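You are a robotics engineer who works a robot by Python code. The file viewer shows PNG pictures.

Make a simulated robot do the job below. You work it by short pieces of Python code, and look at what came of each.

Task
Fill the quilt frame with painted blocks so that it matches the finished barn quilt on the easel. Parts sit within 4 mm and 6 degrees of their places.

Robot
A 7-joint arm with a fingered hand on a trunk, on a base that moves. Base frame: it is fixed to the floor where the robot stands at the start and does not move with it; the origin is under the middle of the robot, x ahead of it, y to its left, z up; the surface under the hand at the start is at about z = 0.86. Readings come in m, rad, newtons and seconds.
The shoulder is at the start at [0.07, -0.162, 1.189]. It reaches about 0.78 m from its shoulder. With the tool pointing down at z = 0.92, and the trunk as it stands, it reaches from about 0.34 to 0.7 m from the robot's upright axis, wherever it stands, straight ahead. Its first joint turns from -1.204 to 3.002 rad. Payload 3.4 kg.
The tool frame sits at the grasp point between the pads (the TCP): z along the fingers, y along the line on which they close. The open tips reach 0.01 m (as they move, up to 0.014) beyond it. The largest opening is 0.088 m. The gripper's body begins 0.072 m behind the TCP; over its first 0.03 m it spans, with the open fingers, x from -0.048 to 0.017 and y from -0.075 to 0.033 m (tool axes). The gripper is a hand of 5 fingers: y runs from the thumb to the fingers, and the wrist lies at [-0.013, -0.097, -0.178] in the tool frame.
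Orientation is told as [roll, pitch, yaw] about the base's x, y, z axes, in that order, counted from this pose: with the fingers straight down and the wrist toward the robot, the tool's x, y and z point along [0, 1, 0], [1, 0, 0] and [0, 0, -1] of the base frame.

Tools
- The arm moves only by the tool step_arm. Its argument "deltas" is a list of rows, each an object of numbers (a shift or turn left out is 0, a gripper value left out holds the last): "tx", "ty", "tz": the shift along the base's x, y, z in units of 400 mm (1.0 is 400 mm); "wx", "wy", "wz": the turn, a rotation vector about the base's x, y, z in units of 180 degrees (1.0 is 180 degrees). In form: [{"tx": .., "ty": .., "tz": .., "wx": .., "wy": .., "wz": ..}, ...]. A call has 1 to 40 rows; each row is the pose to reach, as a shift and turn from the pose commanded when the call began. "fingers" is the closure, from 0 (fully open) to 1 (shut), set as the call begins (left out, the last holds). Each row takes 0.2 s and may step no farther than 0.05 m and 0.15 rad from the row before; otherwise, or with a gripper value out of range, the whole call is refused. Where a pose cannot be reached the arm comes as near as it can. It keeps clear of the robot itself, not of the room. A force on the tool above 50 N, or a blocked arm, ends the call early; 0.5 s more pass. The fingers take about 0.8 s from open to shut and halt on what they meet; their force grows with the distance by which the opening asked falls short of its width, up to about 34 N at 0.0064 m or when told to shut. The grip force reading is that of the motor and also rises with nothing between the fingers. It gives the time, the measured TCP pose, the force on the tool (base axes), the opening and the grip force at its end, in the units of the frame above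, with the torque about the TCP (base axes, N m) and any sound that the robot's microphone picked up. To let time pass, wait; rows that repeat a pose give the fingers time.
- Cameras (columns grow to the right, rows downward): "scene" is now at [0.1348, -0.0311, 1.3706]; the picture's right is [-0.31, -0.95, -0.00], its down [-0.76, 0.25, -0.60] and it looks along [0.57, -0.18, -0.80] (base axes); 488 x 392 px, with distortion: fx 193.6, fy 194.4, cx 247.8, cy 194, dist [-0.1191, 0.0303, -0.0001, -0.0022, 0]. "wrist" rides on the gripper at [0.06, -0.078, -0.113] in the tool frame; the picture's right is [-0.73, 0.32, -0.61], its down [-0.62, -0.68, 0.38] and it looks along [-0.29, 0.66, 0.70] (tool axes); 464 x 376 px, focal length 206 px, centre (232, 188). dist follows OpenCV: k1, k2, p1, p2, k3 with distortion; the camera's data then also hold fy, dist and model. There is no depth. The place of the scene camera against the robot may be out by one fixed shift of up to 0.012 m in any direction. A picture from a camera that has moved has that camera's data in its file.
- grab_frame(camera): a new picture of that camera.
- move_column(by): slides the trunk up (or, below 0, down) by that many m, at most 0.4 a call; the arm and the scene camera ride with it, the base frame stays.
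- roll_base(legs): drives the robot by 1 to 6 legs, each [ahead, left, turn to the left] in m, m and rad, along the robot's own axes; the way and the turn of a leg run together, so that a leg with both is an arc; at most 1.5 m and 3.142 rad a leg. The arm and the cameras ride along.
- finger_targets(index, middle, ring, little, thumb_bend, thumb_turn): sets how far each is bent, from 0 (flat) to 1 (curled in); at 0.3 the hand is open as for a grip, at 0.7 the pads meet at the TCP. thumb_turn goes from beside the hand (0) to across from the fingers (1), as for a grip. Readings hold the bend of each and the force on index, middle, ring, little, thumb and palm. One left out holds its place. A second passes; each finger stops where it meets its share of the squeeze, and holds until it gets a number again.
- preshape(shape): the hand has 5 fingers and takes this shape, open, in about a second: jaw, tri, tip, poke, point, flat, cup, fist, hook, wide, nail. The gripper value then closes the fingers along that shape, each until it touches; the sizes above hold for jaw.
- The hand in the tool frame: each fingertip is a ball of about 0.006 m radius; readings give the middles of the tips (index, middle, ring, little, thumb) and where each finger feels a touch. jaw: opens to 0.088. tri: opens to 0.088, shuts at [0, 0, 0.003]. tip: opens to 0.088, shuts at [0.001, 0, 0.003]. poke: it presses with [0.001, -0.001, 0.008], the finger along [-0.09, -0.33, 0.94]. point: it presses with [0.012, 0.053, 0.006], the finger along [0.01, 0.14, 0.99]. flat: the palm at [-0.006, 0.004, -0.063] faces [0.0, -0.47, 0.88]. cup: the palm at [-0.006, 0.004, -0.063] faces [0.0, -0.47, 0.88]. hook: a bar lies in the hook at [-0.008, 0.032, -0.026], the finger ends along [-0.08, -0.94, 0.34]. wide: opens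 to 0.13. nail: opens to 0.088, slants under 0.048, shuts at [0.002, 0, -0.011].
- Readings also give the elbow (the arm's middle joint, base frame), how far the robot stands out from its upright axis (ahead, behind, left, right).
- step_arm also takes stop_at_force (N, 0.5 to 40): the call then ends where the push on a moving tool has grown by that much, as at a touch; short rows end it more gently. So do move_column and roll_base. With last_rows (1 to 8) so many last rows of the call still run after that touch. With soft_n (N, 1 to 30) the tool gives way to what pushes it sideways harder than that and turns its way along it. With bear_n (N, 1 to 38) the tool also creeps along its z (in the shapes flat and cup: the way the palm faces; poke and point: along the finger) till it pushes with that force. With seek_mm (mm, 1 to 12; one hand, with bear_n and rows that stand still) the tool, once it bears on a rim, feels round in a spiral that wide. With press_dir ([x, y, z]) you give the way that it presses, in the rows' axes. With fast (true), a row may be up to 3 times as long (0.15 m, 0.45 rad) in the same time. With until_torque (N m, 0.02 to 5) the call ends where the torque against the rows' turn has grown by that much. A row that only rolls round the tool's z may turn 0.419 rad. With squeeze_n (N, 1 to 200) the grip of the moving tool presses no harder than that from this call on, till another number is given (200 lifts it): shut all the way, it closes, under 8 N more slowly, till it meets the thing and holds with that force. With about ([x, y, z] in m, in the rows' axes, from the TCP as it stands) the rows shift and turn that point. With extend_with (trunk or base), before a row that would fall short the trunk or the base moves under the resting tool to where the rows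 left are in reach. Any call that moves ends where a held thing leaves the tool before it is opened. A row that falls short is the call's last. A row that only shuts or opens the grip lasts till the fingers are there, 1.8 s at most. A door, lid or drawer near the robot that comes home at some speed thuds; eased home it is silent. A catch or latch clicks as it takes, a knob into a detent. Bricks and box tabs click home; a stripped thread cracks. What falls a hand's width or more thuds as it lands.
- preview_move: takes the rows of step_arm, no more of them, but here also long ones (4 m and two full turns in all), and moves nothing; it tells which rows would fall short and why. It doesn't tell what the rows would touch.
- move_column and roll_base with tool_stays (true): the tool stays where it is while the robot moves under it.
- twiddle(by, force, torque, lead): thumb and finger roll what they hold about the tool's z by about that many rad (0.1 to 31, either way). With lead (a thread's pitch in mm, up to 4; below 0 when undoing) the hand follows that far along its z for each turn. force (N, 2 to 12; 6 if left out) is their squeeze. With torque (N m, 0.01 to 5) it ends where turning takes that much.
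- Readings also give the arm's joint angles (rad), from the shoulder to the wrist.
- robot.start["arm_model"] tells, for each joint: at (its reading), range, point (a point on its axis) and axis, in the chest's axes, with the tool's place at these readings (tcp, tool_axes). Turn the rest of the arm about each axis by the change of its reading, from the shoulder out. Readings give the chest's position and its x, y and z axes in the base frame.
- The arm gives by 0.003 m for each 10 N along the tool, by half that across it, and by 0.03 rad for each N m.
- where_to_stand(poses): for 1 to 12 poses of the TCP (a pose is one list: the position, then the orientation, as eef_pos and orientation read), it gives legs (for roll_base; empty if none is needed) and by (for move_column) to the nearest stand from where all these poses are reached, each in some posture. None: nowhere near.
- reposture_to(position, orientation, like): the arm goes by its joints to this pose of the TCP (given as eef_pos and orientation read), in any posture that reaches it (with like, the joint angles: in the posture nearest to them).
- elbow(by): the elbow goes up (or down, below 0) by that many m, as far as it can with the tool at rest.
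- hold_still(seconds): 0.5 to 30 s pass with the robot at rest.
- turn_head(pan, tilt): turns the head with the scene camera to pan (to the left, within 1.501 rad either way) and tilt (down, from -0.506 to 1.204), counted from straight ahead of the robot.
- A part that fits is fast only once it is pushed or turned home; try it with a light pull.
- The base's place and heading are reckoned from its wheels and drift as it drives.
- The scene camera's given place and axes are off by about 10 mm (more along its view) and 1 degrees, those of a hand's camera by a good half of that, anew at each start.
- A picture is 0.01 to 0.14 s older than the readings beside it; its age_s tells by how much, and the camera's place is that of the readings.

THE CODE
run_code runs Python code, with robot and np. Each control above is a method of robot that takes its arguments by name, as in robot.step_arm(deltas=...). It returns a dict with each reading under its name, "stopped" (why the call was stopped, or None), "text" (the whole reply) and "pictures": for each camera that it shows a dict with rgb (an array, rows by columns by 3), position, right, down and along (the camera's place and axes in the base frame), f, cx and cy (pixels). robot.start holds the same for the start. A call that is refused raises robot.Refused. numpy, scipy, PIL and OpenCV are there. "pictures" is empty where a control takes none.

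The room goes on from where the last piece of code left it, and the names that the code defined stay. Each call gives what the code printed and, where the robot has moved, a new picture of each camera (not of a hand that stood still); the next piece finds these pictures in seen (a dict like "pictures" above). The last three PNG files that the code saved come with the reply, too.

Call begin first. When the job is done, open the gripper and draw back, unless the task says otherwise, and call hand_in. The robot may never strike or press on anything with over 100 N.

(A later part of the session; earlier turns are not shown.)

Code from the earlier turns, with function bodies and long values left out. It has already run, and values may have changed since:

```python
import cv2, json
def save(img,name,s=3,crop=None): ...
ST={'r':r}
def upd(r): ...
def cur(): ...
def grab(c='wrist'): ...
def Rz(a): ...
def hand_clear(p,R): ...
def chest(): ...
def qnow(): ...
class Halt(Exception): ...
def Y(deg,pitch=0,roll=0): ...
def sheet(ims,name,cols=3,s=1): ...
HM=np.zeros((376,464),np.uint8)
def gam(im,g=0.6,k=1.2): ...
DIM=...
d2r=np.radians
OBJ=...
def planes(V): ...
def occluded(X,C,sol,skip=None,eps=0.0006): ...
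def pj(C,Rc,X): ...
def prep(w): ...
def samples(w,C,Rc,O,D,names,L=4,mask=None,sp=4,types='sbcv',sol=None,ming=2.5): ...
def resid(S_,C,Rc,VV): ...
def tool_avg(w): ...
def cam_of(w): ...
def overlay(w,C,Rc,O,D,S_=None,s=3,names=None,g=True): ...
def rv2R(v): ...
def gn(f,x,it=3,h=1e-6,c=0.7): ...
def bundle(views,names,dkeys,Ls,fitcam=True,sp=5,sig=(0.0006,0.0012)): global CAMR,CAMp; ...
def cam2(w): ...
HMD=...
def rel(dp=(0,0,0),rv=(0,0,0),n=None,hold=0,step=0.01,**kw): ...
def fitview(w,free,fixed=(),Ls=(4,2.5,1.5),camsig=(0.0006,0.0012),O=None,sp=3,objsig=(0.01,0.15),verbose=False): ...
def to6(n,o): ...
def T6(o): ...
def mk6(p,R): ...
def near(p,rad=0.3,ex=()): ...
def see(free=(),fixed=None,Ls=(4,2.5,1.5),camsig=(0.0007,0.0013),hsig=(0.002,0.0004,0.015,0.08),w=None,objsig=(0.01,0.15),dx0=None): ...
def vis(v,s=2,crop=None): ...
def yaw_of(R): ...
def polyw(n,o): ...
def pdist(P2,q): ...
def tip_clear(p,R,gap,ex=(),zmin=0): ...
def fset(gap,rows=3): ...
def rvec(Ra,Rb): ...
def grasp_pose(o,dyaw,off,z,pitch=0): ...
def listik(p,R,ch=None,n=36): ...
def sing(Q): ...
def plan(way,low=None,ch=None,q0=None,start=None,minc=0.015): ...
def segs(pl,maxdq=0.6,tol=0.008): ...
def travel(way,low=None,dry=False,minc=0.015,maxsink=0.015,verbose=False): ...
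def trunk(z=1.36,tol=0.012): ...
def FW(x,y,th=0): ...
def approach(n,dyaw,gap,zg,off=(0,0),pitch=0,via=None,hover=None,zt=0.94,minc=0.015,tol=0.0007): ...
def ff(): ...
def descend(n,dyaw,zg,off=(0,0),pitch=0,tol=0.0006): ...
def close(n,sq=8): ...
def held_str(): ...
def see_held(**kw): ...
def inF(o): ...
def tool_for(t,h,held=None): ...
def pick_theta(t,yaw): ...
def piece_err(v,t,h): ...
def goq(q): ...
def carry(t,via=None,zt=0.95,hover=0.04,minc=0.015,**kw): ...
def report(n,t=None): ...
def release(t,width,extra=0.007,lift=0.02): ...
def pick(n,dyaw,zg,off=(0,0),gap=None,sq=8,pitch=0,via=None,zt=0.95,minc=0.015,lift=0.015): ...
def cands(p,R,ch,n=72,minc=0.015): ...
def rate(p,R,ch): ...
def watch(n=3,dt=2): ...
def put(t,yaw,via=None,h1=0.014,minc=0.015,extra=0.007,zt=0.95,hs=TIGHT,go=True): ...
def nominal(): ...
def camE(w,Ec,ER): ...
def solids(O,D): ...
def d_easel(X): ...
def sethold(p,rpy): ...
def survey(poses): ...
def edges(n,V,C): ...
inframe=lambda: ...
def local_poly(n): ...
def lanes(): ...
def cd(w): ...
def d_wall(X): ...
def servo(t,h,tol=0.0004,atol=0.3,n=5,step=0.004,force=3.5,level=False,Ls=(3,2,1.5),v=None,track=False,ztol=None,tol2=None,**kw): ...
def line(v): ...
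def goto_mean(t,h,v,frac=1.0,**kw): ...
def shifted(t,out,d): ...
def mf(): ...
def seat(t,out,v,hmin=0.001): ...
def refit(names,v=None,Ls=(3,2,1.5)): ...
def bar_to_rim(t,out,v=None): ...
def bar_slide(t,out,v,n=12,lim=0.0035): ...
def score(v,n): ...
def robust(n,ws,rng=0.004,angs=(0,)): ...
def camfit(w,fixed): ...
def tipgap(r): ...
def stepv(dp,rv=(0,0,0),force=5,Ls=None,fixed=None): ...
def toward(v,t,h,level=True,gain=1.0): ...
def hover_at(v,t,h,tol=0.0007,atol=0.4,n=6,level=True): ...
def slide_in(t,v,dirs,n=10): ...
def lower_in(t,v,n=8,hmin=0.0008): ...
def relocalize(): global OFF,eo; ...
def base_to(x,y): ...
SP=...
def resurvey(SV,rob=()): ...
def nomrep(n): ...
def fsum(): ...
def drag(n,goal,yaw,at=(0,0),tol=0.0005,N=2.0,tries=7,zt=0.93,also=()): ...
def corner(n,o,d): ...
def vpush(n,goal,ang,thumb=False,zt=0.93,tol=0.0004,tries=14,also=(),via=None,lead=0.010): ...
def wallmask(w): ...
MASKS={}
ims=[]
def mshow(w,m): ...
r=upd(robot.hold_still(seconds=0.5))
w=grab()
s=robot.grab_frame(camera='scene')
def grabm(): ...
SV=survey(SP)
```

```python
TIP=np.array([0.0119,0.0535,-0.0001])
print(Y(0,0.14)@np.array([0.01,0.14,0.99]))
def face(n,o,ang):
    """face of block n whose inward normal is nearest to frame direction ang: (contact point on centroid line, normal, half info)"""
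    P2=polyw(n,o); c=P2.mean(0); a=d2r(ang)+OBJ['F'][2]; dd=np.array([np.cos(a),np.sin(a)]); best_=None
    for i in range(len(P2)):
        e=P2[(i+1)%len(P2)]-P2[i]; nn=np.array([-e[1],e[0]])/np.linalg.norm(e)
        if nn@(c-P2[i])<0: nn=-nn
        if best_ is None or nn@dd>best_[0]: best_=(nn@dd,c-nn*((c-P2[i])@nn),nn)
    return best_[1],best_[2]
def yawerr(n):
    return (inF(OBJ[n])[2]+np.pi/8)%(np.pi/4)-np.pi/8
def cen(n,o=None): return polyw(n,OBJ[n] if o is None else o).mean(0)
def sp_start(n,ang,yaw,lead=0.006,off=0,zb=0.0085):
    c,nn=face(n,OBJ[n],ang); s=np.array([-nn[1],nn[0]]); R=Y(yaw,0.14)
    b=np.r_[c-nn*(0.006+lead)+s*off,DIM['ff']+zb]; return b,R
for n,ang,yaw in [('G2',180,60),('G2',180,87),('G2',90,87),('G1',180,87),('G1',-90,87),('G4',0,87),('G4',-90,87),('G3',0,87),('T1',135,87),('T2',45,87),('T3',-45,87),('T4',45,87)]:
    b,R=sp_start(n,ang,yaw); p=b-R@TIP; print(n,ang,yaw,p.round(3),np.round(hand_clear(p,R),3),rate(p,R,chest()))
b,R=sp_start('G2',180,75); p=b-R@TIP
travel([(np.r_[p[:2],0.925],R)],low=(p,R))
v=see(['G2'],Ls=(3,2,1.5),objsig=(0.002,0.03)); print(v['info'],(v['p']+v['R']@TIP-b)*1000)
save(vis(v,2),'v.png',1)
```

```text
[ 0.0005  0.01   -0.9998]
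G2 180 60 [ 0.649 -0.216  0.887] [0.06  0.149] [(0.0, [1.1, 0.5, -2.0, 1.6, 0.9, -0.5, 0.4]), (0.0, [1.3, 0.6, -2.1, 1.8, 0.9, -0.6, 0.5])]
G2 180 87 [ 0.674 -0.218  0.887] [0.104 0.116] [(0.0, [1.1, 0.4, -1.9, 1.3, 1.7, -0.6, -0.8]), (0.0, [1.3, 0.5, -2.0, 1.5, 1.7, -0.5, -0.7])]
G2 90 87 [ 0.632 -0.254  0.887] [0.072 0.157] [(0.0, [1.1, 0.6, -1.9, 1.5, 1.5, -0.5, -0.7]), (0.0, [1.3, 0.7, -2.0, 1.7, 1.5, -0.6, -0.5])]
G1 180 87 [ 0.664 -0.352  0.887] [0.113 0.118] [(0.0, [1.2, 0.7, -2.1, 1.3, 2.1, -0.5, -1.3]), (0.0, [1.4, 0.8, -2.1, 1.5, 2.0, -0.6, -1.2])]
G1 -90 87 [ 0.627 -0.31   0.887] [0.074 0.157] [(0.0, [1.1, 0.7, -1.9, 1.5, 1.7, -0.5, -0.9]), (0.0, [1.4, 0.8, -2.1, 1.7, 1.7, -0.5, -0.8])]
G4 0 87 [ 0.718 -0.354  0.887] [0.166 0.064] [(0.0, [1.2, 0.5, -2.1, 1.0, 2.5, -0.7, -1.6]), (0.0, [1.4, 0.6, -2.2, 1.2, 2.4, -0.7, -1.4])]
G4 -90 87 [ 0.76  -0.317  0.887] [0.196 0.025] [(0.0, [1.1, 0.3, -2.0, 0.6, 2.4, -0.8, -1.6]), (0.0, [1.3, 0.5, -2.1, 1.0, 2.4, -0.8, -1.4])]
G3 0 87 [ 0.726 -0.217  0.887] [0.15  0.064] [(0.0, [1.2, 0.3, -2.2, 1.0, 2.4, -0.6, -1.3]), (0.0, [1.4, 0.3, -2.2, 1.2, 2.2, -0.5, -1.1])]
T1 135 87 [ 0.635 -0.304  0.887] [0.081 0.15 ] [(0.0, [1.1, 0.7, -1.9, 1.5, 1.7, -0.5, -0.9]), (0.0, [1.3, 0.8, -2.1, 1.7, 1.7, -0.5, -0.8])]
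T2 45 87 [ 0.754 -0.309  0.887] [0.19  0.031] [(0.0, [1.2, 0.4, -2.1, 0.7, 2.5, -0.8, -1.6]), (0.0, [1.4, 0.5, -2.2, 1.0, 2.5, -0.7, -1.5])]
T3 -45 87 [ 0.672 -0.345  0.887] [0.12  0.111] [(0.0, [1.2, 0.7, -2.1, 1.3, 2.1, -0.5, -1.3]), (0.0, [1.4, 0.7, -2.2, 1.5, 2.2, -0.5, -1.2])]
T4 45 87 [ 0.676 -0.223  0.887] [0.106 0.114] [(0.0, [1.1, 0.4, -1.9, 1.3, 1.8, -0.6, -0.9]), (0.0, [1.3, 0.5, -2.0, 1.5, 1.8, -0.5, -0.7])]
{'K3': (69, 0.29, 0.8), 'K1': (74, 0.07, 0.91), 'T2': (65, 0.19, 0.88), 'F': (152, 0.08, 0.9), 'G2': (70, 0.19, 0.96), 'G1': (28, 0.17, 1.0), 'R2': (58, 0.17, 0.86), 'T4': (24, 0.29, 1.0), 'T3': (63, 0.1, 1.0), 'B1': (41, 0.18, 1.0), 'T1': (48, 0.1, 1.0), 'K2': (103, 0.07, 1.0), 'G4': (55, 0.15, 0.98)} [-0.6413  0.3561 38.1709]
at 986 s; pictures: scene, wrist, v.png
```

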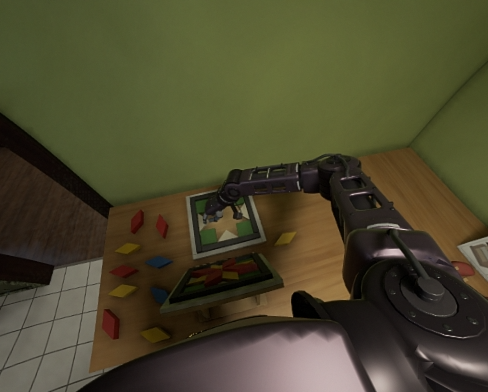

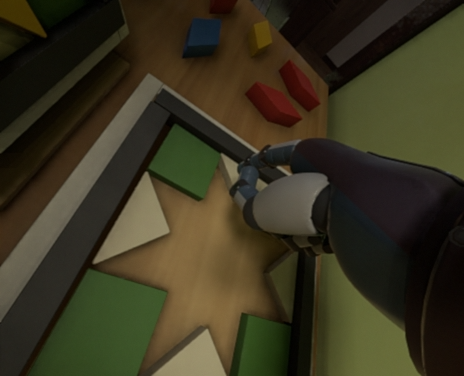

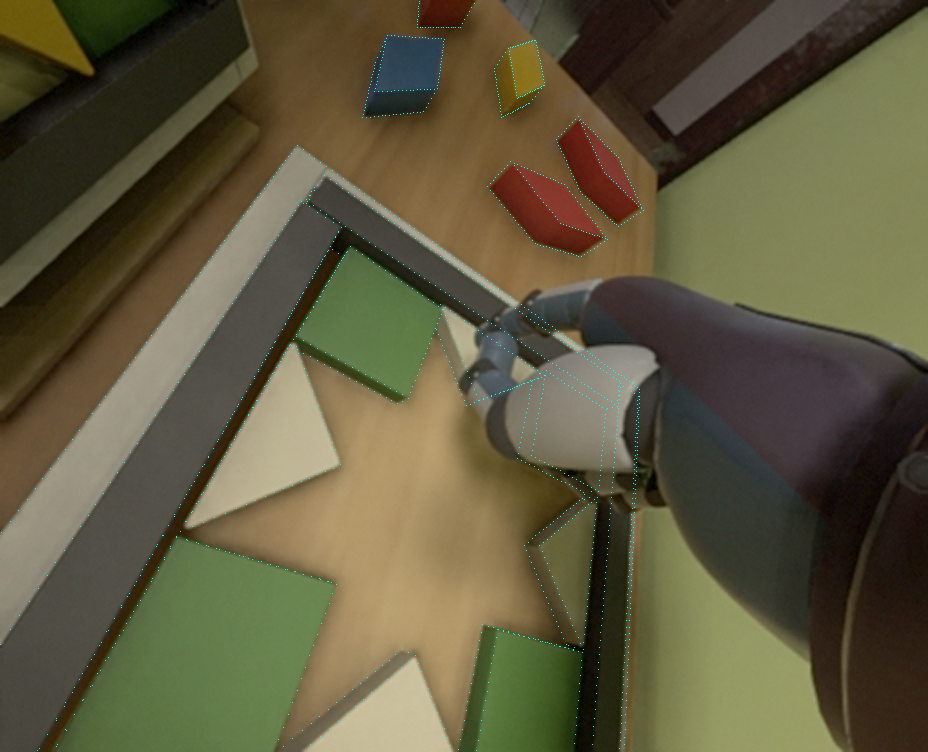

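```python
def look1(n,extra=()):
    v=see([n]+list(extra),Ls=(3,2,1.5),objsig=(0.002,0.03))
    for m in [n]+list(extra):
        if v['info'].get(m,(0,))[0]>=18: OBJ[m]=v['O'][m]
    return v
def spush(n,ang,goal,yaw=80,lead=0.005,off=0,zb=0.0085,tol=0.0004,tries=16,zt=0.915,reach=0.0075,verbose=True):
    """nudge block n along frame direction ang with the index till its centre is at goal (mm, frame) along that direction"""
    b,R=sp_start(n,ang,yaw,lead,off,zb); p=b-R@TIP; pc,Rc=cur()
    way=[(np.r_[pc[:2],zt],Rc)] if pc[2]<zt-0.008 else []
    travel(way+[(np.r_[p[:2],zt],R)],low=(p,R))
    ball=lambda v:v['p']+v['R']@TIP
    v=look1(n); b,R=sp_start(n,ang,yaw,lead,off,zb)
    r=rel(b+[0,0,0.012]-ball(v),hold=2,step=0.008,stop_at_force=3.5); v=look1(n)
    r=rel(b+[0,0,0.001]-ball(v),hold=2,step=0.004,stop_at_force=3.5); v=look1(n)
    if r['stopped'] or ff()[0]>0.6: print(ff(),r['force'],(ball(v)-b)*1000); raise Halt('touch on the way down')
    a=d2r(ang); df=np.array([np.cos(a),np.sin(a)]); d=Rz(OBJ['F'][2])@np.r_[df,0]; s=np.cross([0,0,1],d)
    pos=lambda:inF(OBJ[n])[:2]@df; p0=pos(); touched=False; g=np.array(goal)@df/1000
    for k in range(tries):
        c,nn=face(n,OBJ[n],ang); gap=(c-ball(v)[:2])@nn; rem=g-pos()
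        touched=touched or pos()-p0>0.0005
        if verbose: print('  ',n,(inF(OBJ[n])[:2]*1000).round(1),'yaw %.1f'%np.degrees(yawerr(n)),'gap %.1f'%(gap*1000),'z %.1f'%((ball(v)[2]-DIM['ff'])*1000),v['info'].get(n),ff(),ST['r']['force'])
        if touched and gap>0.004: ST.setdefault('gaps',[]).append((n,ang,yaw,round(gap*1000,1)))
        if rem<tol or gap<0.003: break
        adv=min(rem*0.9,0.0015) if touched else float(np.clip(gap-reach+rem*0.7,0.0006,0.0018))
        side=(np.r_[c,0]-ball(v))@s+off
        r=rel(d*adv+s*np.clip(side,-0.001,0.001)*(0.3 if touched else 1)+[0,0,(b[2]-ball(v)[2])*0.6],n=2,hold=2,stop_at_force=4)
        v=look1(n)
        if r['stopped'] or ff()[0]>1.0: print('  resistance',r['stopped'],ff(),r['force']); break
    rel(-d*0.003,n=2,hold=1); rel((0,0,0.028),hold=1)
    v=look1(n); print(nomrep(n),v['info'].get(n)); return v
v=spush('G2',180,(-68.8,68.8),yaw=75); save(vis(v,2),'v.png',1)
```

```text
G2 [-63.4  67.3] yaw -2.0 gap 10.9 z 10.0 (82, 0.2, 0.96) [0.  0.1 0. ] [0.5, 0.2, -0.3]
   G2 [-63.3  67.3] yaw -1.9 gap 9.2 z 8.7 (78, 0.2, 0.96) [0.  0.  0.1] [-0.3, 0.1, 0.6]
   G2 [-63.3  67.3] yaw -2.0 gap 7.2 z 8.0 (73, 0.2, 0.97) [0.1 0.  0. ] [-0.9, 0.4, 1.0]
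   G2 [-63.6  67.3] yaw -2.0 gap 5.6 z 8.2 (68, 0.23, 0.99) [0.2 0.  0.1] [0.4, 0.8, 0.0]
   G2 [-64.6  67.5] yaw -1.9 gap 5.6 z 8.4 (67, 0.2, 1.0) [0.  0.  0.1] [0.0, -0.4, 1.2]
   G2 [-66.6  67.5] yaw -2.3 gap 5.8 z 8.9 (70, 0.21, 0.99) [0.  0.1 0. ] [-0.6, -0.5, 0.2]
   G2 [-67.7  67.5] yaw -2.3 gap 5.6 z 8.5 (69, 0.24, 0.97) [0.1 0.  0. ] [-0.4, -0.7, 0.2]
   G2 [-68.5  67.7] yaw -2.0 gap 5.4 z 8.1 (66, 0.22, 0.98) [0.1 0.1 0. ] [-0.5, -0.9, 0.3]
G2 at [-68.5  67.7] off nominal [-0.9  0.1] |0.9| mm -2.1 deg (68, 0.18, 1.0)
at 998 s; pictures: scene, wrist, v.png
```

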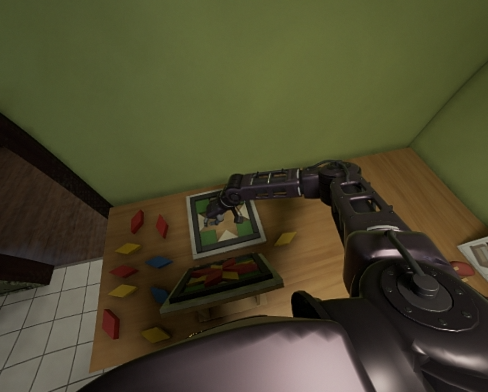

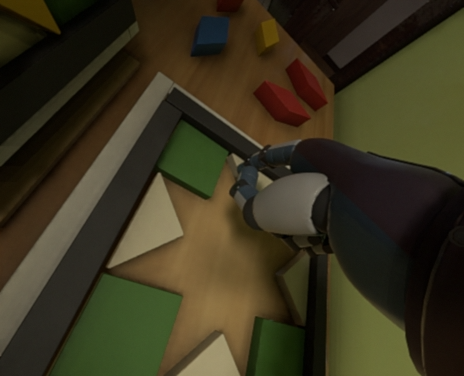

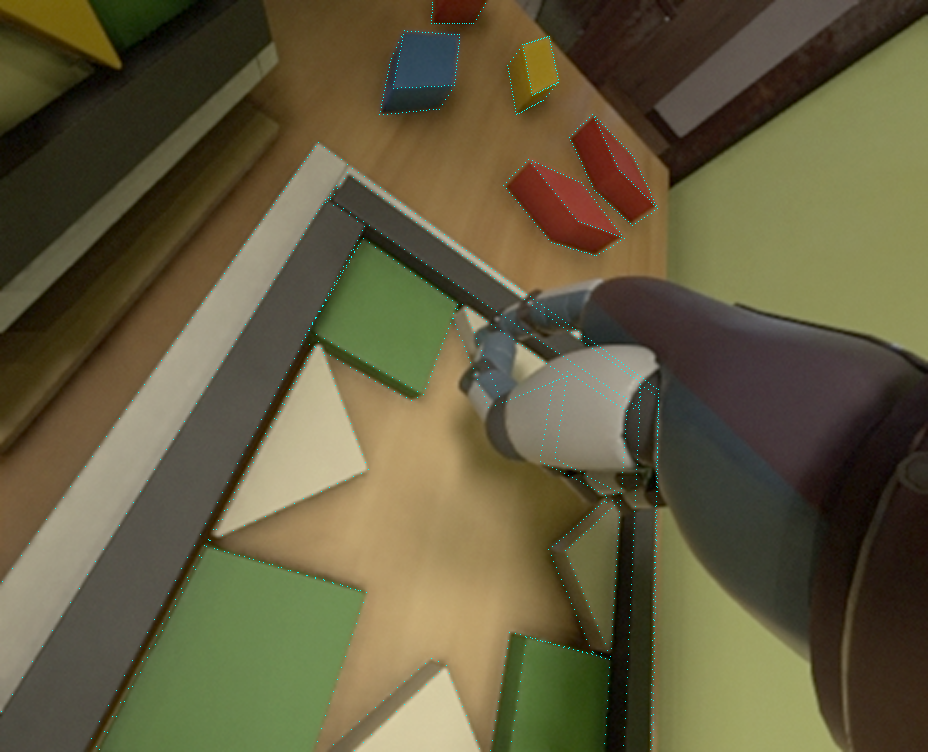

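```python
def spush(n,ang,goal,yaw=80,lead=0.0035,off=0,zb=0.0085,tol=0.00035,tries=14,zt=0.915,reach=0.0058,verbose=False,extra=()):
    """nudge block n along frame direction ang with the index till the touched spot of its face is where it would be with the block at goal (mm, frame)"""
    og=FW(goal[0]/1000,goal[1]/1000,np.degrees(inF(OBJ[n])[2]-yawerr(n))); cg,d2=face(n,og,ang); d=np.r_[d2,0]; s=np.cross([0,0,1],d)
    def spot():
        c,nn=face(n,OBJ[n],ang); return c+np.array([-nn[1],nn[0]])*off,nn
    if (cg-spot()[0])@d2<tol+0.0002: print(n,ang,'already there %.1f'%((cg-spot()[0])@d2*1000)); return ST['v']
    b,R=sp_start(n,ang,yaw,lead,off,zb); p=b-R@TIP; pc,Rc=cur()
    cl=min((pdist(polyw(m,OBJ[m]),b[:2])-0.006,m) for m in inframe() if m!=n)
    if cl[0]<0.003: raise Halt(f'start too near {cl}')
    way=[(np.r_[pc[:2],zt],Rc)] if pc[2]<zt-0.008 else []
    travel(way+[(np.r_[p[:2],zt],R)],low=(p,R))
    ball=lambda v:v['p']+v['R']@TIP
    v=look1(n); b,R=sp_start(n,ang,yaw,lead,off,zb)
    r=rel(b+[0,0,0.012]-ball(v),hold=2,step=0.008,stop_at_force=3.5); v=look1(n)
    r=rel(b+[0,0,0.0005]-ball(v),hold=2,step=0.004,stop_at_force=3.5); v=look1(n)
    if r['stopped'] or ff()[0]>0.6: print(ff(),r['force'],(ball(v)-b)*1000); raise Halt('touch on the way down')
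    c0=spot()[0]; touched=False; log=[]
    for k in range(tries):
        c,nn=spot(); gap=(c-ball(v)[:2])@nn; rem=(cg-c)@d2; touched=touched or (c-c0)@d2>0.0005
        log.append((round(rem*1000,1),round(gap*1000,1),v['info'].get(n,(0,))[0]))
        if verbose: print('  ',n,(inF(OBJ[n])[:2]*1000).round(1),'yaw %.1f'%np.degrees(yawerr(n)),'rem %.1f gap %.1f'%(rem*1000,gap*1000),'z %.1f'%((ball(v)[2]-DIM['ff'])*1000),v['info'].get(n),ff())
        togo=(cg-ball(v)[:2])@d2
        if rem<tol or togo<0.0042: break
        adv=min(rem*0.85,0.0015) if touched else float(np.clip(gap-reach+rem*0.5,0.0005,0.0018))
        side=(np.r_[c,0]-ball(v))@s
        r=rel(d*adv+s*np.clip(side,-0.001,0.001)*(0.3 if touched else 1)+[0,0,(b[2]-ball(v)[2])*0.6],n=2,hold=2,stop_at_force=4)
        v=look1(n)
        if r['stopped'] or ff()[0]>1.0: print('  resistance',r['stopped'],ff(),r['force']); break
    rel(-d*0.0025,n=2,hold=1); rel((0,0,0.028),hold=1)
    v=look1(n,extra); print(ang,log,'\n   ',nomrep(n),v['info'].get(n)); return v
v=spush('G2',90,(-69,69),yaw=80,off=-0.020)
v=spush('G1',180,(-69,-69),yaw=80,off=-0.007)
v=spush('G1',-90,(-69,-69),yaw=80,off=-0.002)
v=spush('G4',0,(69,-69),yaw=85,off=0)
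save(vis(v,2),'v.png',1)
```

```text
90 [(np.float64(1.9), np.float64(11.0), 53), (np.float64(1.9), np.float64(9.6), 53), (np.float64(2.0), np.float64(8.0), 52), (np.float64(1.9), np.float64(6.5), 51), (np.float64(0.4), np.float64(5.8), 50), (np.float64(0.3), np.float64(6.1), 50)] 
    G2 at [-68.5  69. ] off nominal [-0.9  1.4] |1.6| mm -0.8 deg (52, 0.25, 1.0)
180 [(np.float64(2.3), np.float64(9.3), 52), (np.float64(2.3), np.float64(7.6), 48), (np.float64(2.3), np.float64(5.5), 44), (np.float64(1.9), np.float64(5.5), 45), (np.float64(0.8), np.float64(5.6), 28), (np.float64(-0.4), np.float64(5.9), 45)] 
    G1 at [-69.5 -67.8] off nominal [-1.9 -0.2] |1.9| mm -1.5 deg (49, 0.35, 0.67)
  resistance None [1.8 0.  0. ] [-1.4, 1.5, -0.2]
-90 [(np.float64(3.0), np.float64(9.7), 27), (np.float64(3.1), np.float64(8.2), 28), (np.float64(3.2), np.float64(6.2), 47), (np.float64(3.2), np.float64(3.8), 41), (np.float64(3.2), np.float64(3.9), 42), (np.float64(3.2), np.float64(3.9), 42), (np.float64(2.8), np.float64(3.4), 43), (np.float64(2.9), np.float64(2.9), 45), (np.float64(2.8), np.float64(3.3), 42), (np.float64(2.9), np.float64(2.6), 41)] 
    G1 at [-67.4 -66.7] off nominal [0.2 0.9] |1.0| mm -0.2 deg (29, 0.05, 0.9)
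  resistance None [1.5 0.  0.1] [-1.8, 0.5, -0.2]
0 [(np.float64(2.7), np.float64(9.4), 3), (np.float64(2.7), np.float64(7.5), 3), (np.float64(2.7), np.float64(6.1), 2), (np.float64(2.7), np.float64(3.9), 2), (np.float64(2.7), np.float64(3.5), 3)] 
    G4 at [ 66.3 -68.2] off nominal [-1.3 -0.6] |1.5| mm 0.2 deg (12, 0.05, 0.83)
at 1046 s; pictures: scene, wrist, v.png
```

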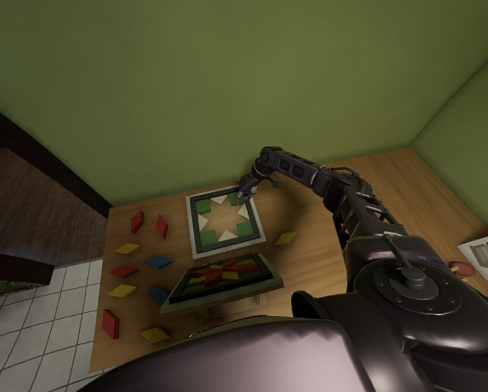

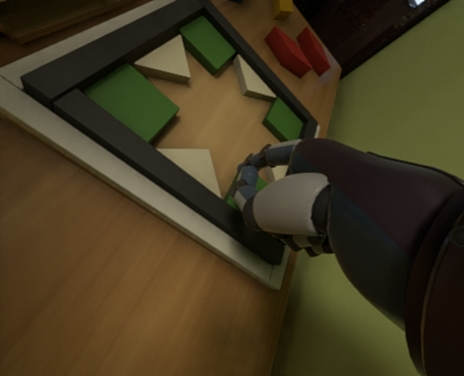

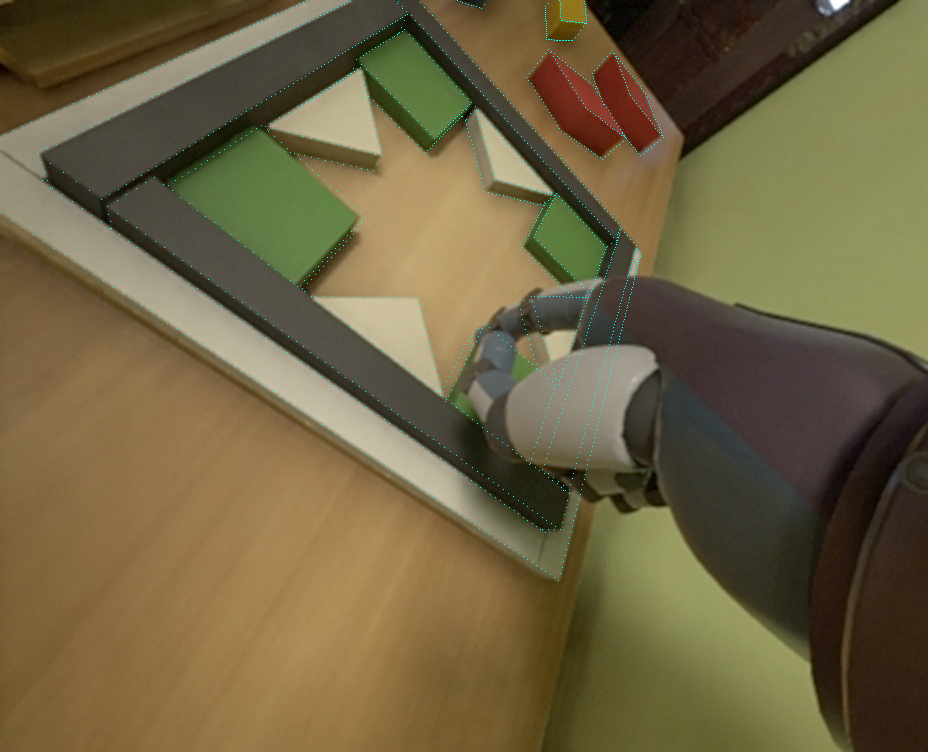

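```python
rel((0,0,0.03),hold=1)
OBJ['G1']=FW(-0.0695,-0.0698,0); OBJ['G4']=FW(0.0695,-0.0682,0)
SV=survey(SP)
resurvey(SV,rob=('G1','G4','G2'))
sheet([overlay(w,*cam2(w),OBJ,DIM,s=2,names=['F']+inframe()) for w in (SV[0],SV[4])],'sv.png',2)
```

```text
2.5 5916 mad 0.146
2 5957 mad 0.144
1.5 5932 mad 0.139
F [ 0.6856 -0.2315 -0.0474]
G1 at [-69.  -69.1] off nominal [-1.4 -1.5] |2.0| mm 0.1 deg 392 0.2
G2 at [-68.3  68.9] off nominal [-0.7  1.3] |1.5| mm -1.0 deg 310 0.16
G3 at [67.9 69.3] off nominal [0.3 1.7] |1.7| mm -0.3 deg 317 0.15
G4 at [ 69.1 -68.3] off nominal [ 1.5 -0.7] |1.7| mm 0.2 deg 207 0.15
T1 at [-73.3  -0. ] off nominal [2.5 0.1] |2.5| mm -1.1 deg 358 0.12
T2 at [75.  -0.7] off nominal [-0.8 -0.8] |1.1| mm -0.4 deg 227 0.19
T3 at [  1.1 -76.1] off nominal [ 1.1 -0.3] |1.1| mm -0.6 deg 257 0.16
T4 at [ 0.8 75.2] off nominal [ 1.  -0.6] |1.2| mm -2.2 deg 323 0.14
K1 at [ -9.3 106.5] off nominal [0.7 0.9] |1.2| mm 0.0 deg 656 0.13
K2 at [-106.8   -9.7] off nominal [-1.2  0.3] |1.2| mm -0.1 deg 723 0.18
K3 at [106.3   9.7] off nominal [ 0.7 -0.3] |0.7| mm -0.0 deg 407 0.11
K4 at [   9.9 -106.5] off nominal [-0.1 -0.9] |0.9| mm 0.2 deg 562 0.22
at 1062 s; pictures: scene, wrist, sv.png
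```

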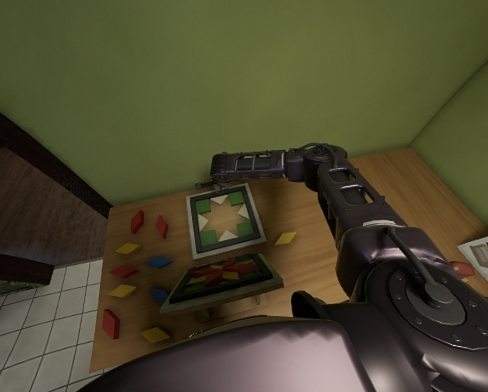

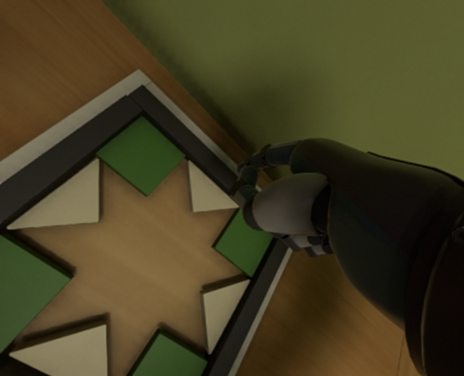

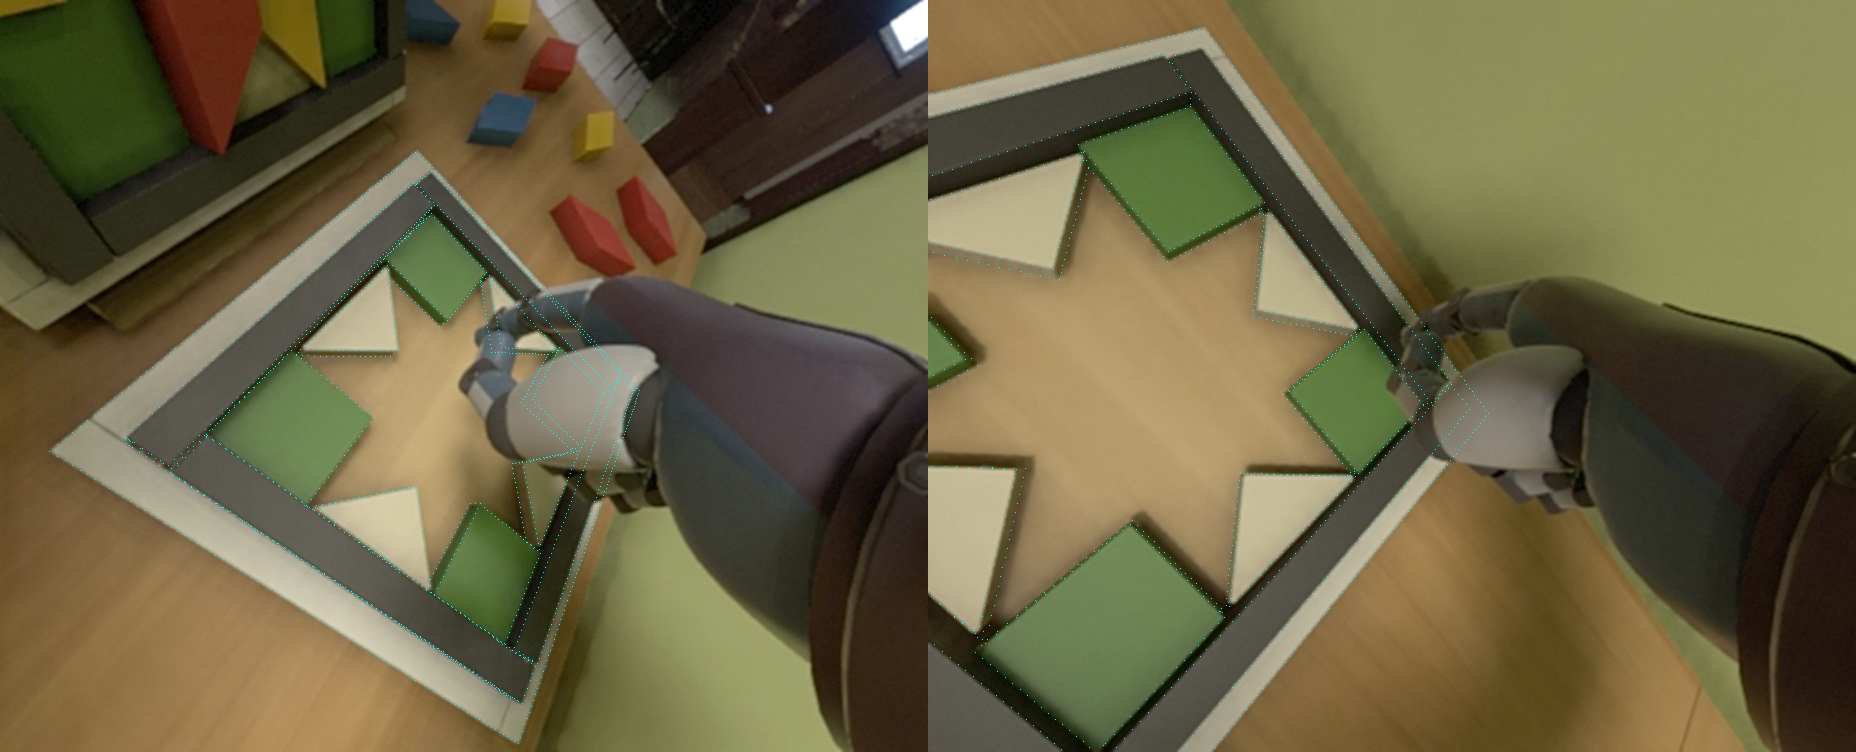

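```python
def bpush(n,c,cg,yaw=80,lead=0.003,over=0.0008,zb=0.008,zt=0.915,d=None,fmax=0.6,og=None):
    """fingertip goes from just before contact point c to where that point should end (cg), or till it feels resistance"""
    d=np.r_[d,0]; R=Y(yaw,0.14); z=DIM['ff']+zb; b=np.r_[c,z]-d*(0.0057+lead); e=np.r_[cg,z]-d*(0.0057-over); p=b-R@TIP; pc,Rc=cur()
    cl=min((pdist(polyw(m,OBJ[m]),b[:2])-0.006,m) for m in inframe() if m!=n)
    if cl[0]<0.003: raise Halt(f'start too near {cl}')
    way=[(np.r_[pc[:2],zt],Rc)] if pc[2]<zt-0.008 else []
    travel(way+[(np.r_[p[:2],zt],R)],low=(p,R))
    def ball():
        v=see(fixed=near(cur()[0],0.3,[n]),Ls=(3,2,1.5)); return v['p']+v['R']@TIP
    r=rel(b+[0,0,0.012]-ball(),hold=2,step=0.008,stop_at_force=3.5)
    r=rel(b+[0,0,0.0005]-ball(),hold=2,step=0.004,stop_at_force=3.5); q=ball()
    if r['stopped'] or ff()[0]>0.6: print(ff(),r['force'],(q-b)*1000); raise Halt('touch on the way down')
    s=np.cross([0,0,1],d); log=[]; L=(cg-c)@d[:2]; sl=((cg-c)@s[:2])/max(L,0.001)
    for k in range(14):
        u=(q-(np.r_[c,z]-d*0.0057))@d; log.append((float(round(u*1000,1)),float(round((q-b)@s*1000,1)),float(ff()[0])))
        if (e-q)@d<0.0002 or ff()[0]>fmax: break
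        adv=min((e-q)@d,0.0015 if u<L-0.002 else 0.0007); side=np.clip(u+adv,0,L)*sl-(q-b)@s
        r=rel(d*adv+s*np.clip(side,-0.001,0.001)*0.7+[0,0,(z-q[2])*0.6],n=2,hold=2,stop_at_force=4); q=ball()
        if r['stopped']: log.append(r['stopped']); break
    rel(-d*0.003,n=2,hold=1); rel((0,0,0.028),hold=1)
    if og is not None: OBJ[n]=og
    print(n,'L %.1f'%(L*1000),log)
def sqpush(n,ang,gx,gy,yaw=80,off=0):
    og=FW(gx/1000,gy/1000,np.degrees(inF(OBJ[n])[2]-yawerr(n))); c,nn=face(n,OBJ[n],ang); cg,d=face(n,og,ang); s=np.array([-d[1],d[0]]); c=c+s*off
    bpush(n,c,c+d*((cg-c)@d),yaw,d=d,og=og)
def apush(n,gx,gy,yaw=80):
    og=FW(gx/1000,gy/1000,np.degrees(inF(OBJ[n])[2]-yawerr(n))); c=polyw(n,OBJ[n])[0]; cg=polyw(n,og)[0]; d=-np.array([np.cos(og[2]),np.sin(og[2])])
    bpush(n,c,cg,yaw,d=d,og=og,over=0.0012,lead=0.0035)
sqpush('G3',0,69.1,69.2,85)
apush('T4',0,77.3)
sqpush('G2',180,-69.1,69.0,75)
apush('T1',-77.3,0)
rel((0,0,0.04),hold=1); v=see(['T1','T4','G2','G3'],Ls=(4,2.5,1.5),objsig=(0.002,0.03)); save(vis(v,2),'v.png',1)
for n in ['T1','T4','G2','G3']: print(n,inF(v['O'][n]).round(4),v['info'].get(n))
```

```text
G3 L 1.2 [(-2.7, 0.9, 0.0), (-1.4, 0.7, 0.0), (-0.5, -0.4, 0.0), (0.1, -0.2, 0.0), (1.0, -0.2, 0.7)]
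T4 L 2.1 [(-3.6, -0.2, 0.0), (-2.9, -0.3, 0.0), (0.0, -0.8, 0.0), (0.5, 0.1, 0.0), (0.9, 0.1, 0.1), (1.5, -0.0, 0.1), (2.3, 0.8, 0.0), (2.2, 0.7, 0.1), (3.6, -0.6, 0.2)]
G2 L 0.8 [(-2.9, 0.6, 0.1), (-1.0, 0.0, 0.0), (-0.8, -0.5, 0.0), (0.1, -0.4, 0.0), (1.6, 0.2, 0.3)]
T1 L 4.0 [(-3.9, -0.8, 0.0), (-2.5, -0.1, 0.0), (-1.4, 0.0, 0.1), (-0.1, 0.0, 0.0), (1.0, -0.5, 0.1), (2.8, 0.0, 0.0), (3.4, -0.6, 0.1), (4.6, -0.1, 0.1), (5.0, 0.6, 0.0)]
T1 [-0.0773  0.     -0.0186] (14, 0.05, 1.0)
T4 [-0.0005  0.0783 -1.5717] (16, 0.07, 0.81)
G2 [-0.0696  0.0686  1.5732] (47, 0.23, 1.0)
G3 [ 0.0685  0.0695 -0.0003] (7, 0.1, 1.0)
at 1112 s; pictures: scene, wrist, v.png
```

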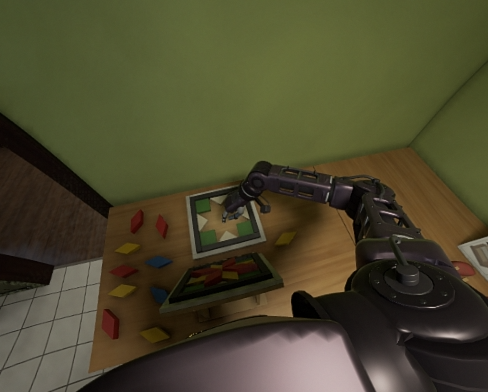

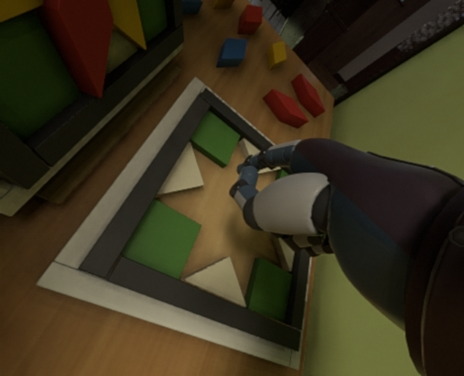

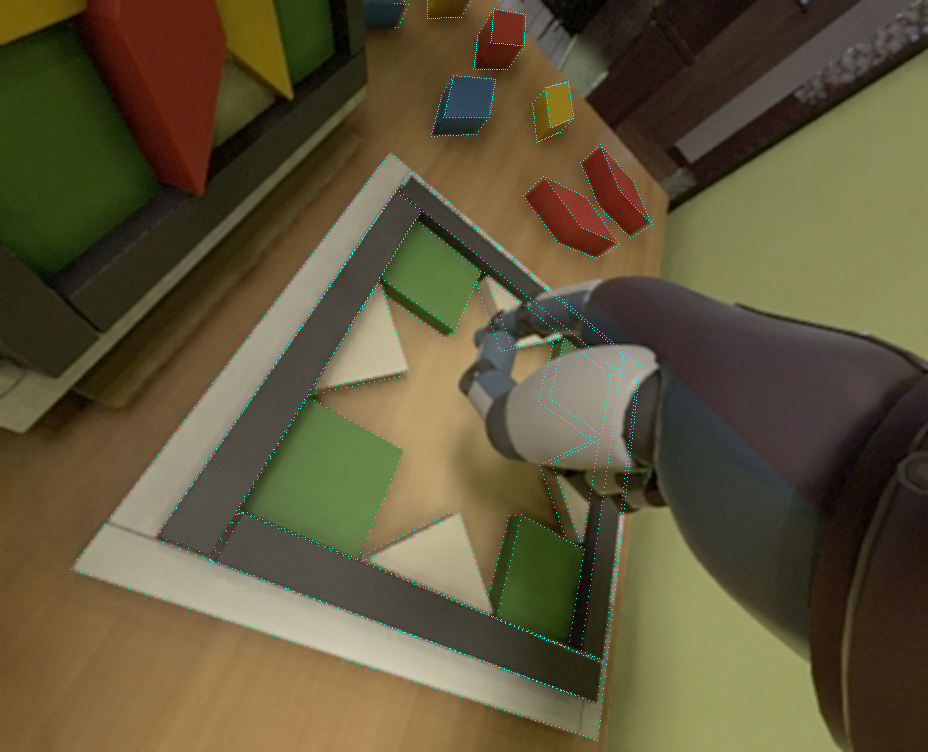

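```python
apush('T3',0.5,-77.3)
apush('T2',77.3,0)
sqpush('G4',-90,69.1,-69.1,75,off=-0.004)
rel((0,0,0.04),hold=1)
SV=survey(SP)
resurvey(SV,rob=('T1','T2','T3','T4'))
sheet([overlay(w,*cam2(w),OBJ,DIM,s=2,names=['F']+inframe()) for w in (SV[0],SV[4])],'sv.png',2)
```

```text
T3 L 1.2 [(-2.0, 1.5, 0.1), (-0.1, 0.9, 0.0), (0.5, 0.6, 0.0), (1.8, 0.2, 0.3), (2.6, -2.3, 0.5)]
T2 L 2.3 [(-1.8, 1.3, 0.0), (0.4, -0.8, 0.1), (0.5, 0.1, 0.0), (1.2, 0.4, 0.0), (2.3, 0.0, 0.0), (2.8, 0.2, 0.5), (2.9, 0.1, 0.3), (4.2, 0.2, 0.0)]
G4 L 0.8 [(-4.1, 1.5, 0.0), (-2.1, 1.2, 0.1), (-0.7, -0.0, 0.1), (0.4, -0.2, 0.4), (0.5, -0.1, 0.5), (1.0, 0.8, 1.2)]
2.5 5866 mad 0.141
2 5868 mad 0.139
1.5 5846 mad 0.136
F [ 0.6859 -0.2316 -0.0474]
G1 at [-68.9 -69.1] off nominal [-1.3 -1.5] |2.0| mm 0.1 deg 393 0.2
G2 at [-69.3  68.5] off nominal [-1.7  0.9] |2.0| mm -0.1 deg 299 0.21
G3 at [69.3 69. ] off nominal [1.7 1.4] |2.2| mm 0.1 deg 333 0.14
G4 at [ 68.9 -69.3] off nominal [ 1.3 -1.7] |2.2| mm 0.2 deg 210 0.16
T1 at [-77.1  -0. ] off nominal [-1.3  0.1] |1.3| mm -0.5 deg 370 0.14
T2 at [77.6  3.7] off nominal [1.8 3.7] |4.1| mm -0.1 deg 223 0.18
T3 at [  0.1 -77.6] off nominal [ 0.1 -1.8] |1.8| mm -0.1 deg 253 0.15
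T4 at [ 1.2 77.6] off nominal [1.2 1.8] |2.2| mm -0.0 deg 318 0.12
K1 at [ -9.3 106.5] off nominal [0.7 0.9] |1.2| mm 0.0 deg 631 0.13
K2 at [-106.8   -9.8] off nominal [-1.2  0.2] |1.2| mm -0.0 deg 669 0.17
K3 at [106.3   9.7] off nominal [ 0.7 -0.3] |0.8| mm -0.0 deg 403 0.11
K4 at [   9.8 -106.6] off nominal [-0.2 -1. ] |1.0| mm 0.2 deg 549 0.18
at 1160 s; pictures: scene, wrist, sv.png
```

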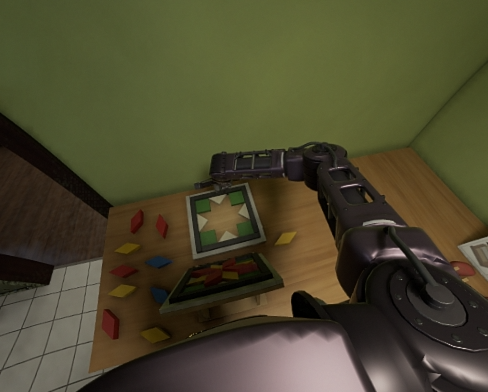

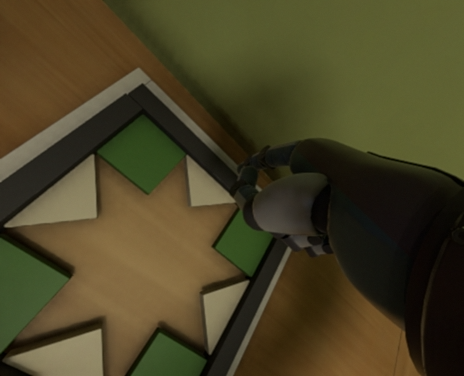

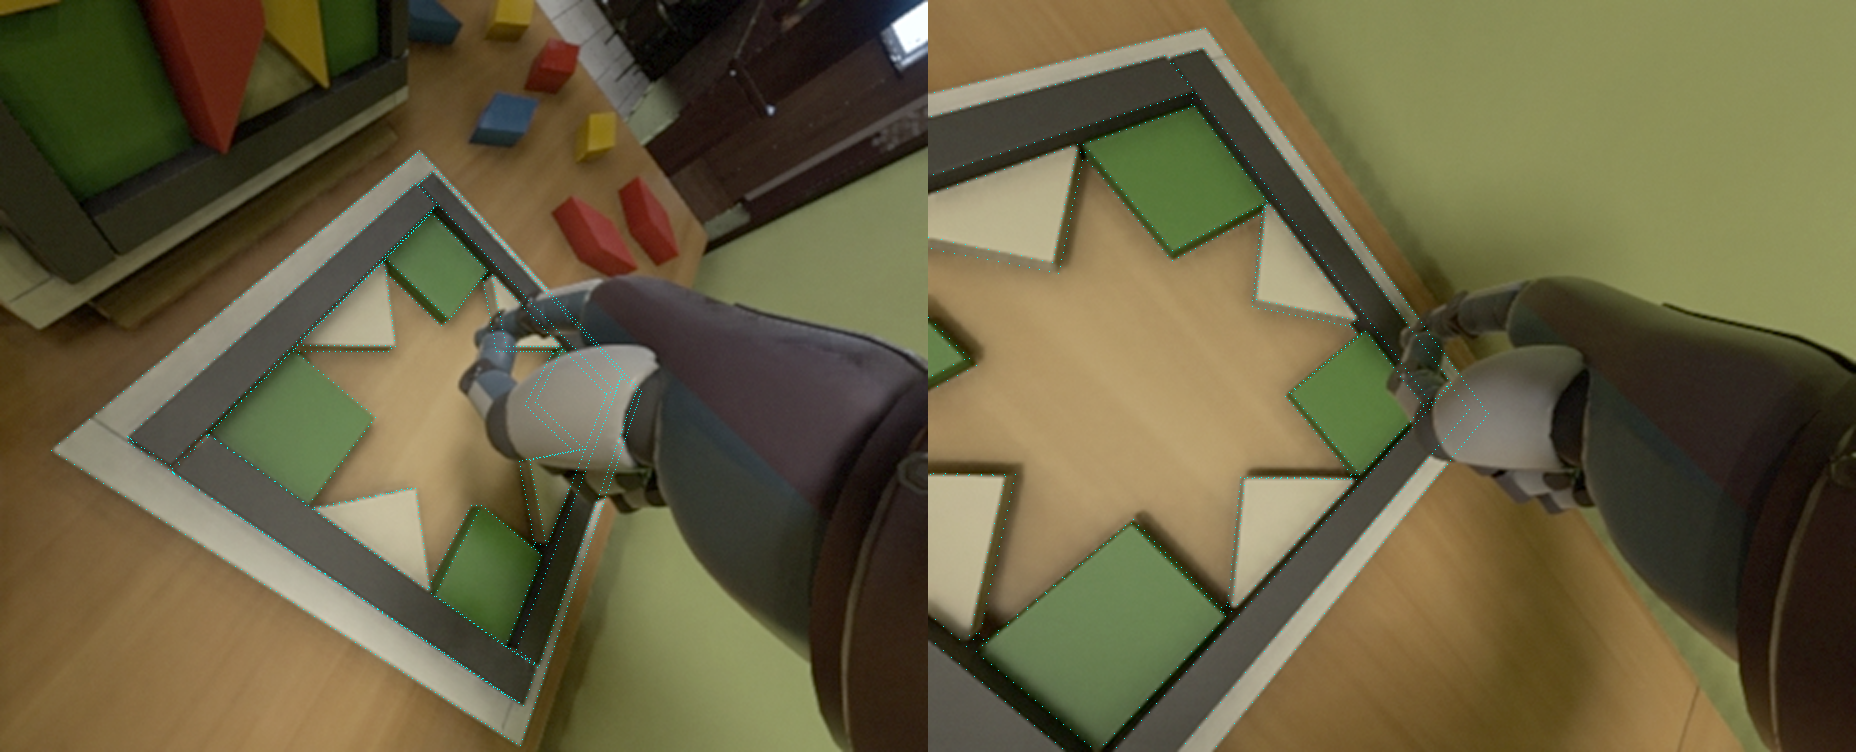

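```python
def lpush(n,ang,gx,gy,yaw=80,frac=0.6):
    og=FW(gx/1000,gy/1000,np.degrees(inF(OBJ[n])[2]-yawerr(n))); c,nn=face(n,OBJ[n],ang); cg,d=face(n,og,ang)
    cn=c+d*((cg-c)@d); bpush(n,c,cn+(cg-cn)*frac,yaw,d=d,og=og,over=-0.0001,fmax=1.2)
lpush('T2',-45,77.6,0.3,80)
lpush('T4',135,-0.2,77.6,80)
rel((0,0,0.04),hold=1)
SV=survey(SP)
resurvey(SV,rob=('T2','T4'))
```

```text
T2 L 2.4 [(-3.1, 0.5, 0.0), (-1.9, -0.9, 0.0), (-0.6, -0.3, 0.0), (0.6, 0.3, 0.1), (1.8, -1.4, 0.0), (2.7, -0.7, 0.1)]
T4 L 1.0 [(-3.4, -0.8, 0.1), (-2.3, -0.6, 0.0), (-0.7, 0.5, 0.1), (-0.2, -0.3, 0.0), (0.8, -0.0, 0.1)]
2.5 5864 mad 0.142
2 5844 mad 0.139
1.5 5827 mad 0.136
F [ 0.6857 -0.2312 -0.0475]
G1 at [-68.9 -69.1] off nominal [-1.3 -1.5] |2.0| mm 0.1 deg 394 0.21
G2 at [-69.3  68.4] off nominal [-1.7  0.8] |1.9| mm 0.0 deg 305 0.23
G3 at [69.3 69. ] off nominal [1.7 1.4] |2.2| mm 0.0 deg 317 0.14
G4 at [ 68.9 -69.4] off nominal [ 1.3 -1.8] |2.2| mm 0.1 deg 206 0.15
T1 at [-77.2   0. ] off nominal [-1.4  0.1] |1.4| mm -0.5 deg 369 0.13
T2 at [77.6 -2. ] off nominal [ 1.8 -2. ] |2.7| mm 0.0 deg 222 0.18
T3 at [  0.1 -77.6] off nominal [ 0.1 -1.8] |1.8| mm -0.2 deg 252 0.14
T4 at [ 0.  77.6] off nominal [0.  1.8] |1.8| mm 0.1 deg 311 0.12
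K1 at [ -9.3 106.5] off nominal [0.7 0.9] |1.2| mm 0.0 deg 628 0.14
K2 at [-106.8   -9.7] off nominal [-1.2  0.3] |1.2| mm -0.0 deg 669 0.18
K3 at [106.3   9.7] off nominal [ 0.7 -0.3] |0.8| mm -0.0 deg 411 0.11
K4 at [   9.8 -106.6] off nominal [-0.2 -1. ] |1.0| mm 0.2 deg 551 0.16
at 1198 s; pictures: scene, wrist
```

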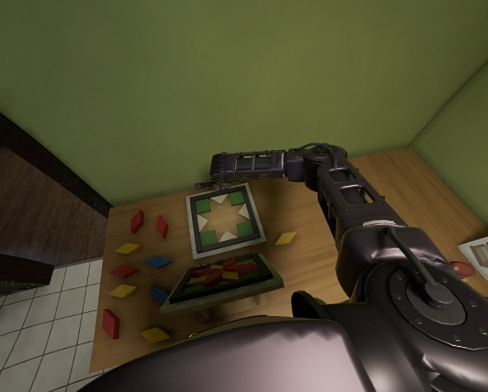

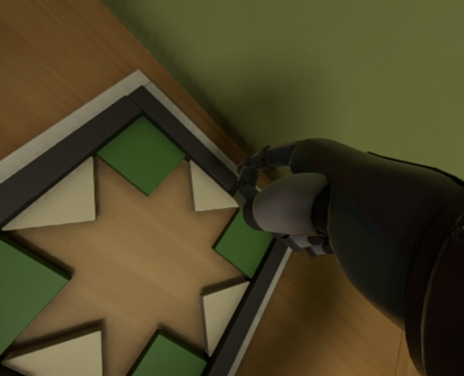

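```python
lpush('T2',45,77.6,-0.5,80)
rel((0,0,0.04),hold=1)
SV=survey(SP[3:])
resurvey(SV,rob=('T2',))
```

```text
T2 L 1.1 [(-4.5, 0.3, 0.1), (-2.6, -0.0, 0.1), (-0.1, 0.2, 0.0), (-0.2, 1.0, 0.0), (0.0, -0.1, 0.0), (0.8, 0.0, 0.0), (1.8, 0.5, 0.1)]
2.5 3258 mad 0.133
2 3250 mad 0.129
1.5 3258 mad 0.125
F [ 0.6856 -0.2311 -0.0477]
G1 at [-68.9 -69.2] off nominal [-1.3 -1.6] |2.0| mm 0.2 deg 170 0.23
G2 at [-69.3  68.4] off nominal [-1.7  0.8] |1.9| mm -0.0 deg 147 0.27
G3 at [69.3 69. ] off nominal [1.7 1.4] |2.2| mm 0.1 deg 201 0.12
G4 at [ 68.9 -69.4] off nominal [ 1.3 -1.8] |2.2| mm 0.1 deg 138 0.12
T1 at [-77.2   0. ] off nominal [-1.4  0.1] |1.4| mm -0.5 deg 186 0.15
T2 at [77.7  2.3] off nominal [1.9 2.3] |3.0| mm 0.0 deg 109 0.15
T3 at [ -0.  -77.7] off nominal [-0.  -1.9] |1.9| mm 0.0 deg 188 0.12
T4 at [ 0.2 77.6] off nominal [0.1 1.8] |1.8| mm 0.1 deg 191 0.08
K1 at [ -9.3 106.6] off nominal [0.7 1. ] |1.2| mm 0.0 deg 410 0.12
K2 at [-106.9   -9.8] off nominal [-1.3  0.2] |1.3| mm -0.1 deg 287 0.21
K3 at [106.3   9.7] off nominal [ 0.7 -0.3] |0.7| mm -0.0 deg 237 0.11
K4 at [   9.7 -106.5] off nominal [-0.3 -0.9] |1.0| mm 0.2 deg 383 0.19
at 1222 s; pictures: scene, wrist
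```

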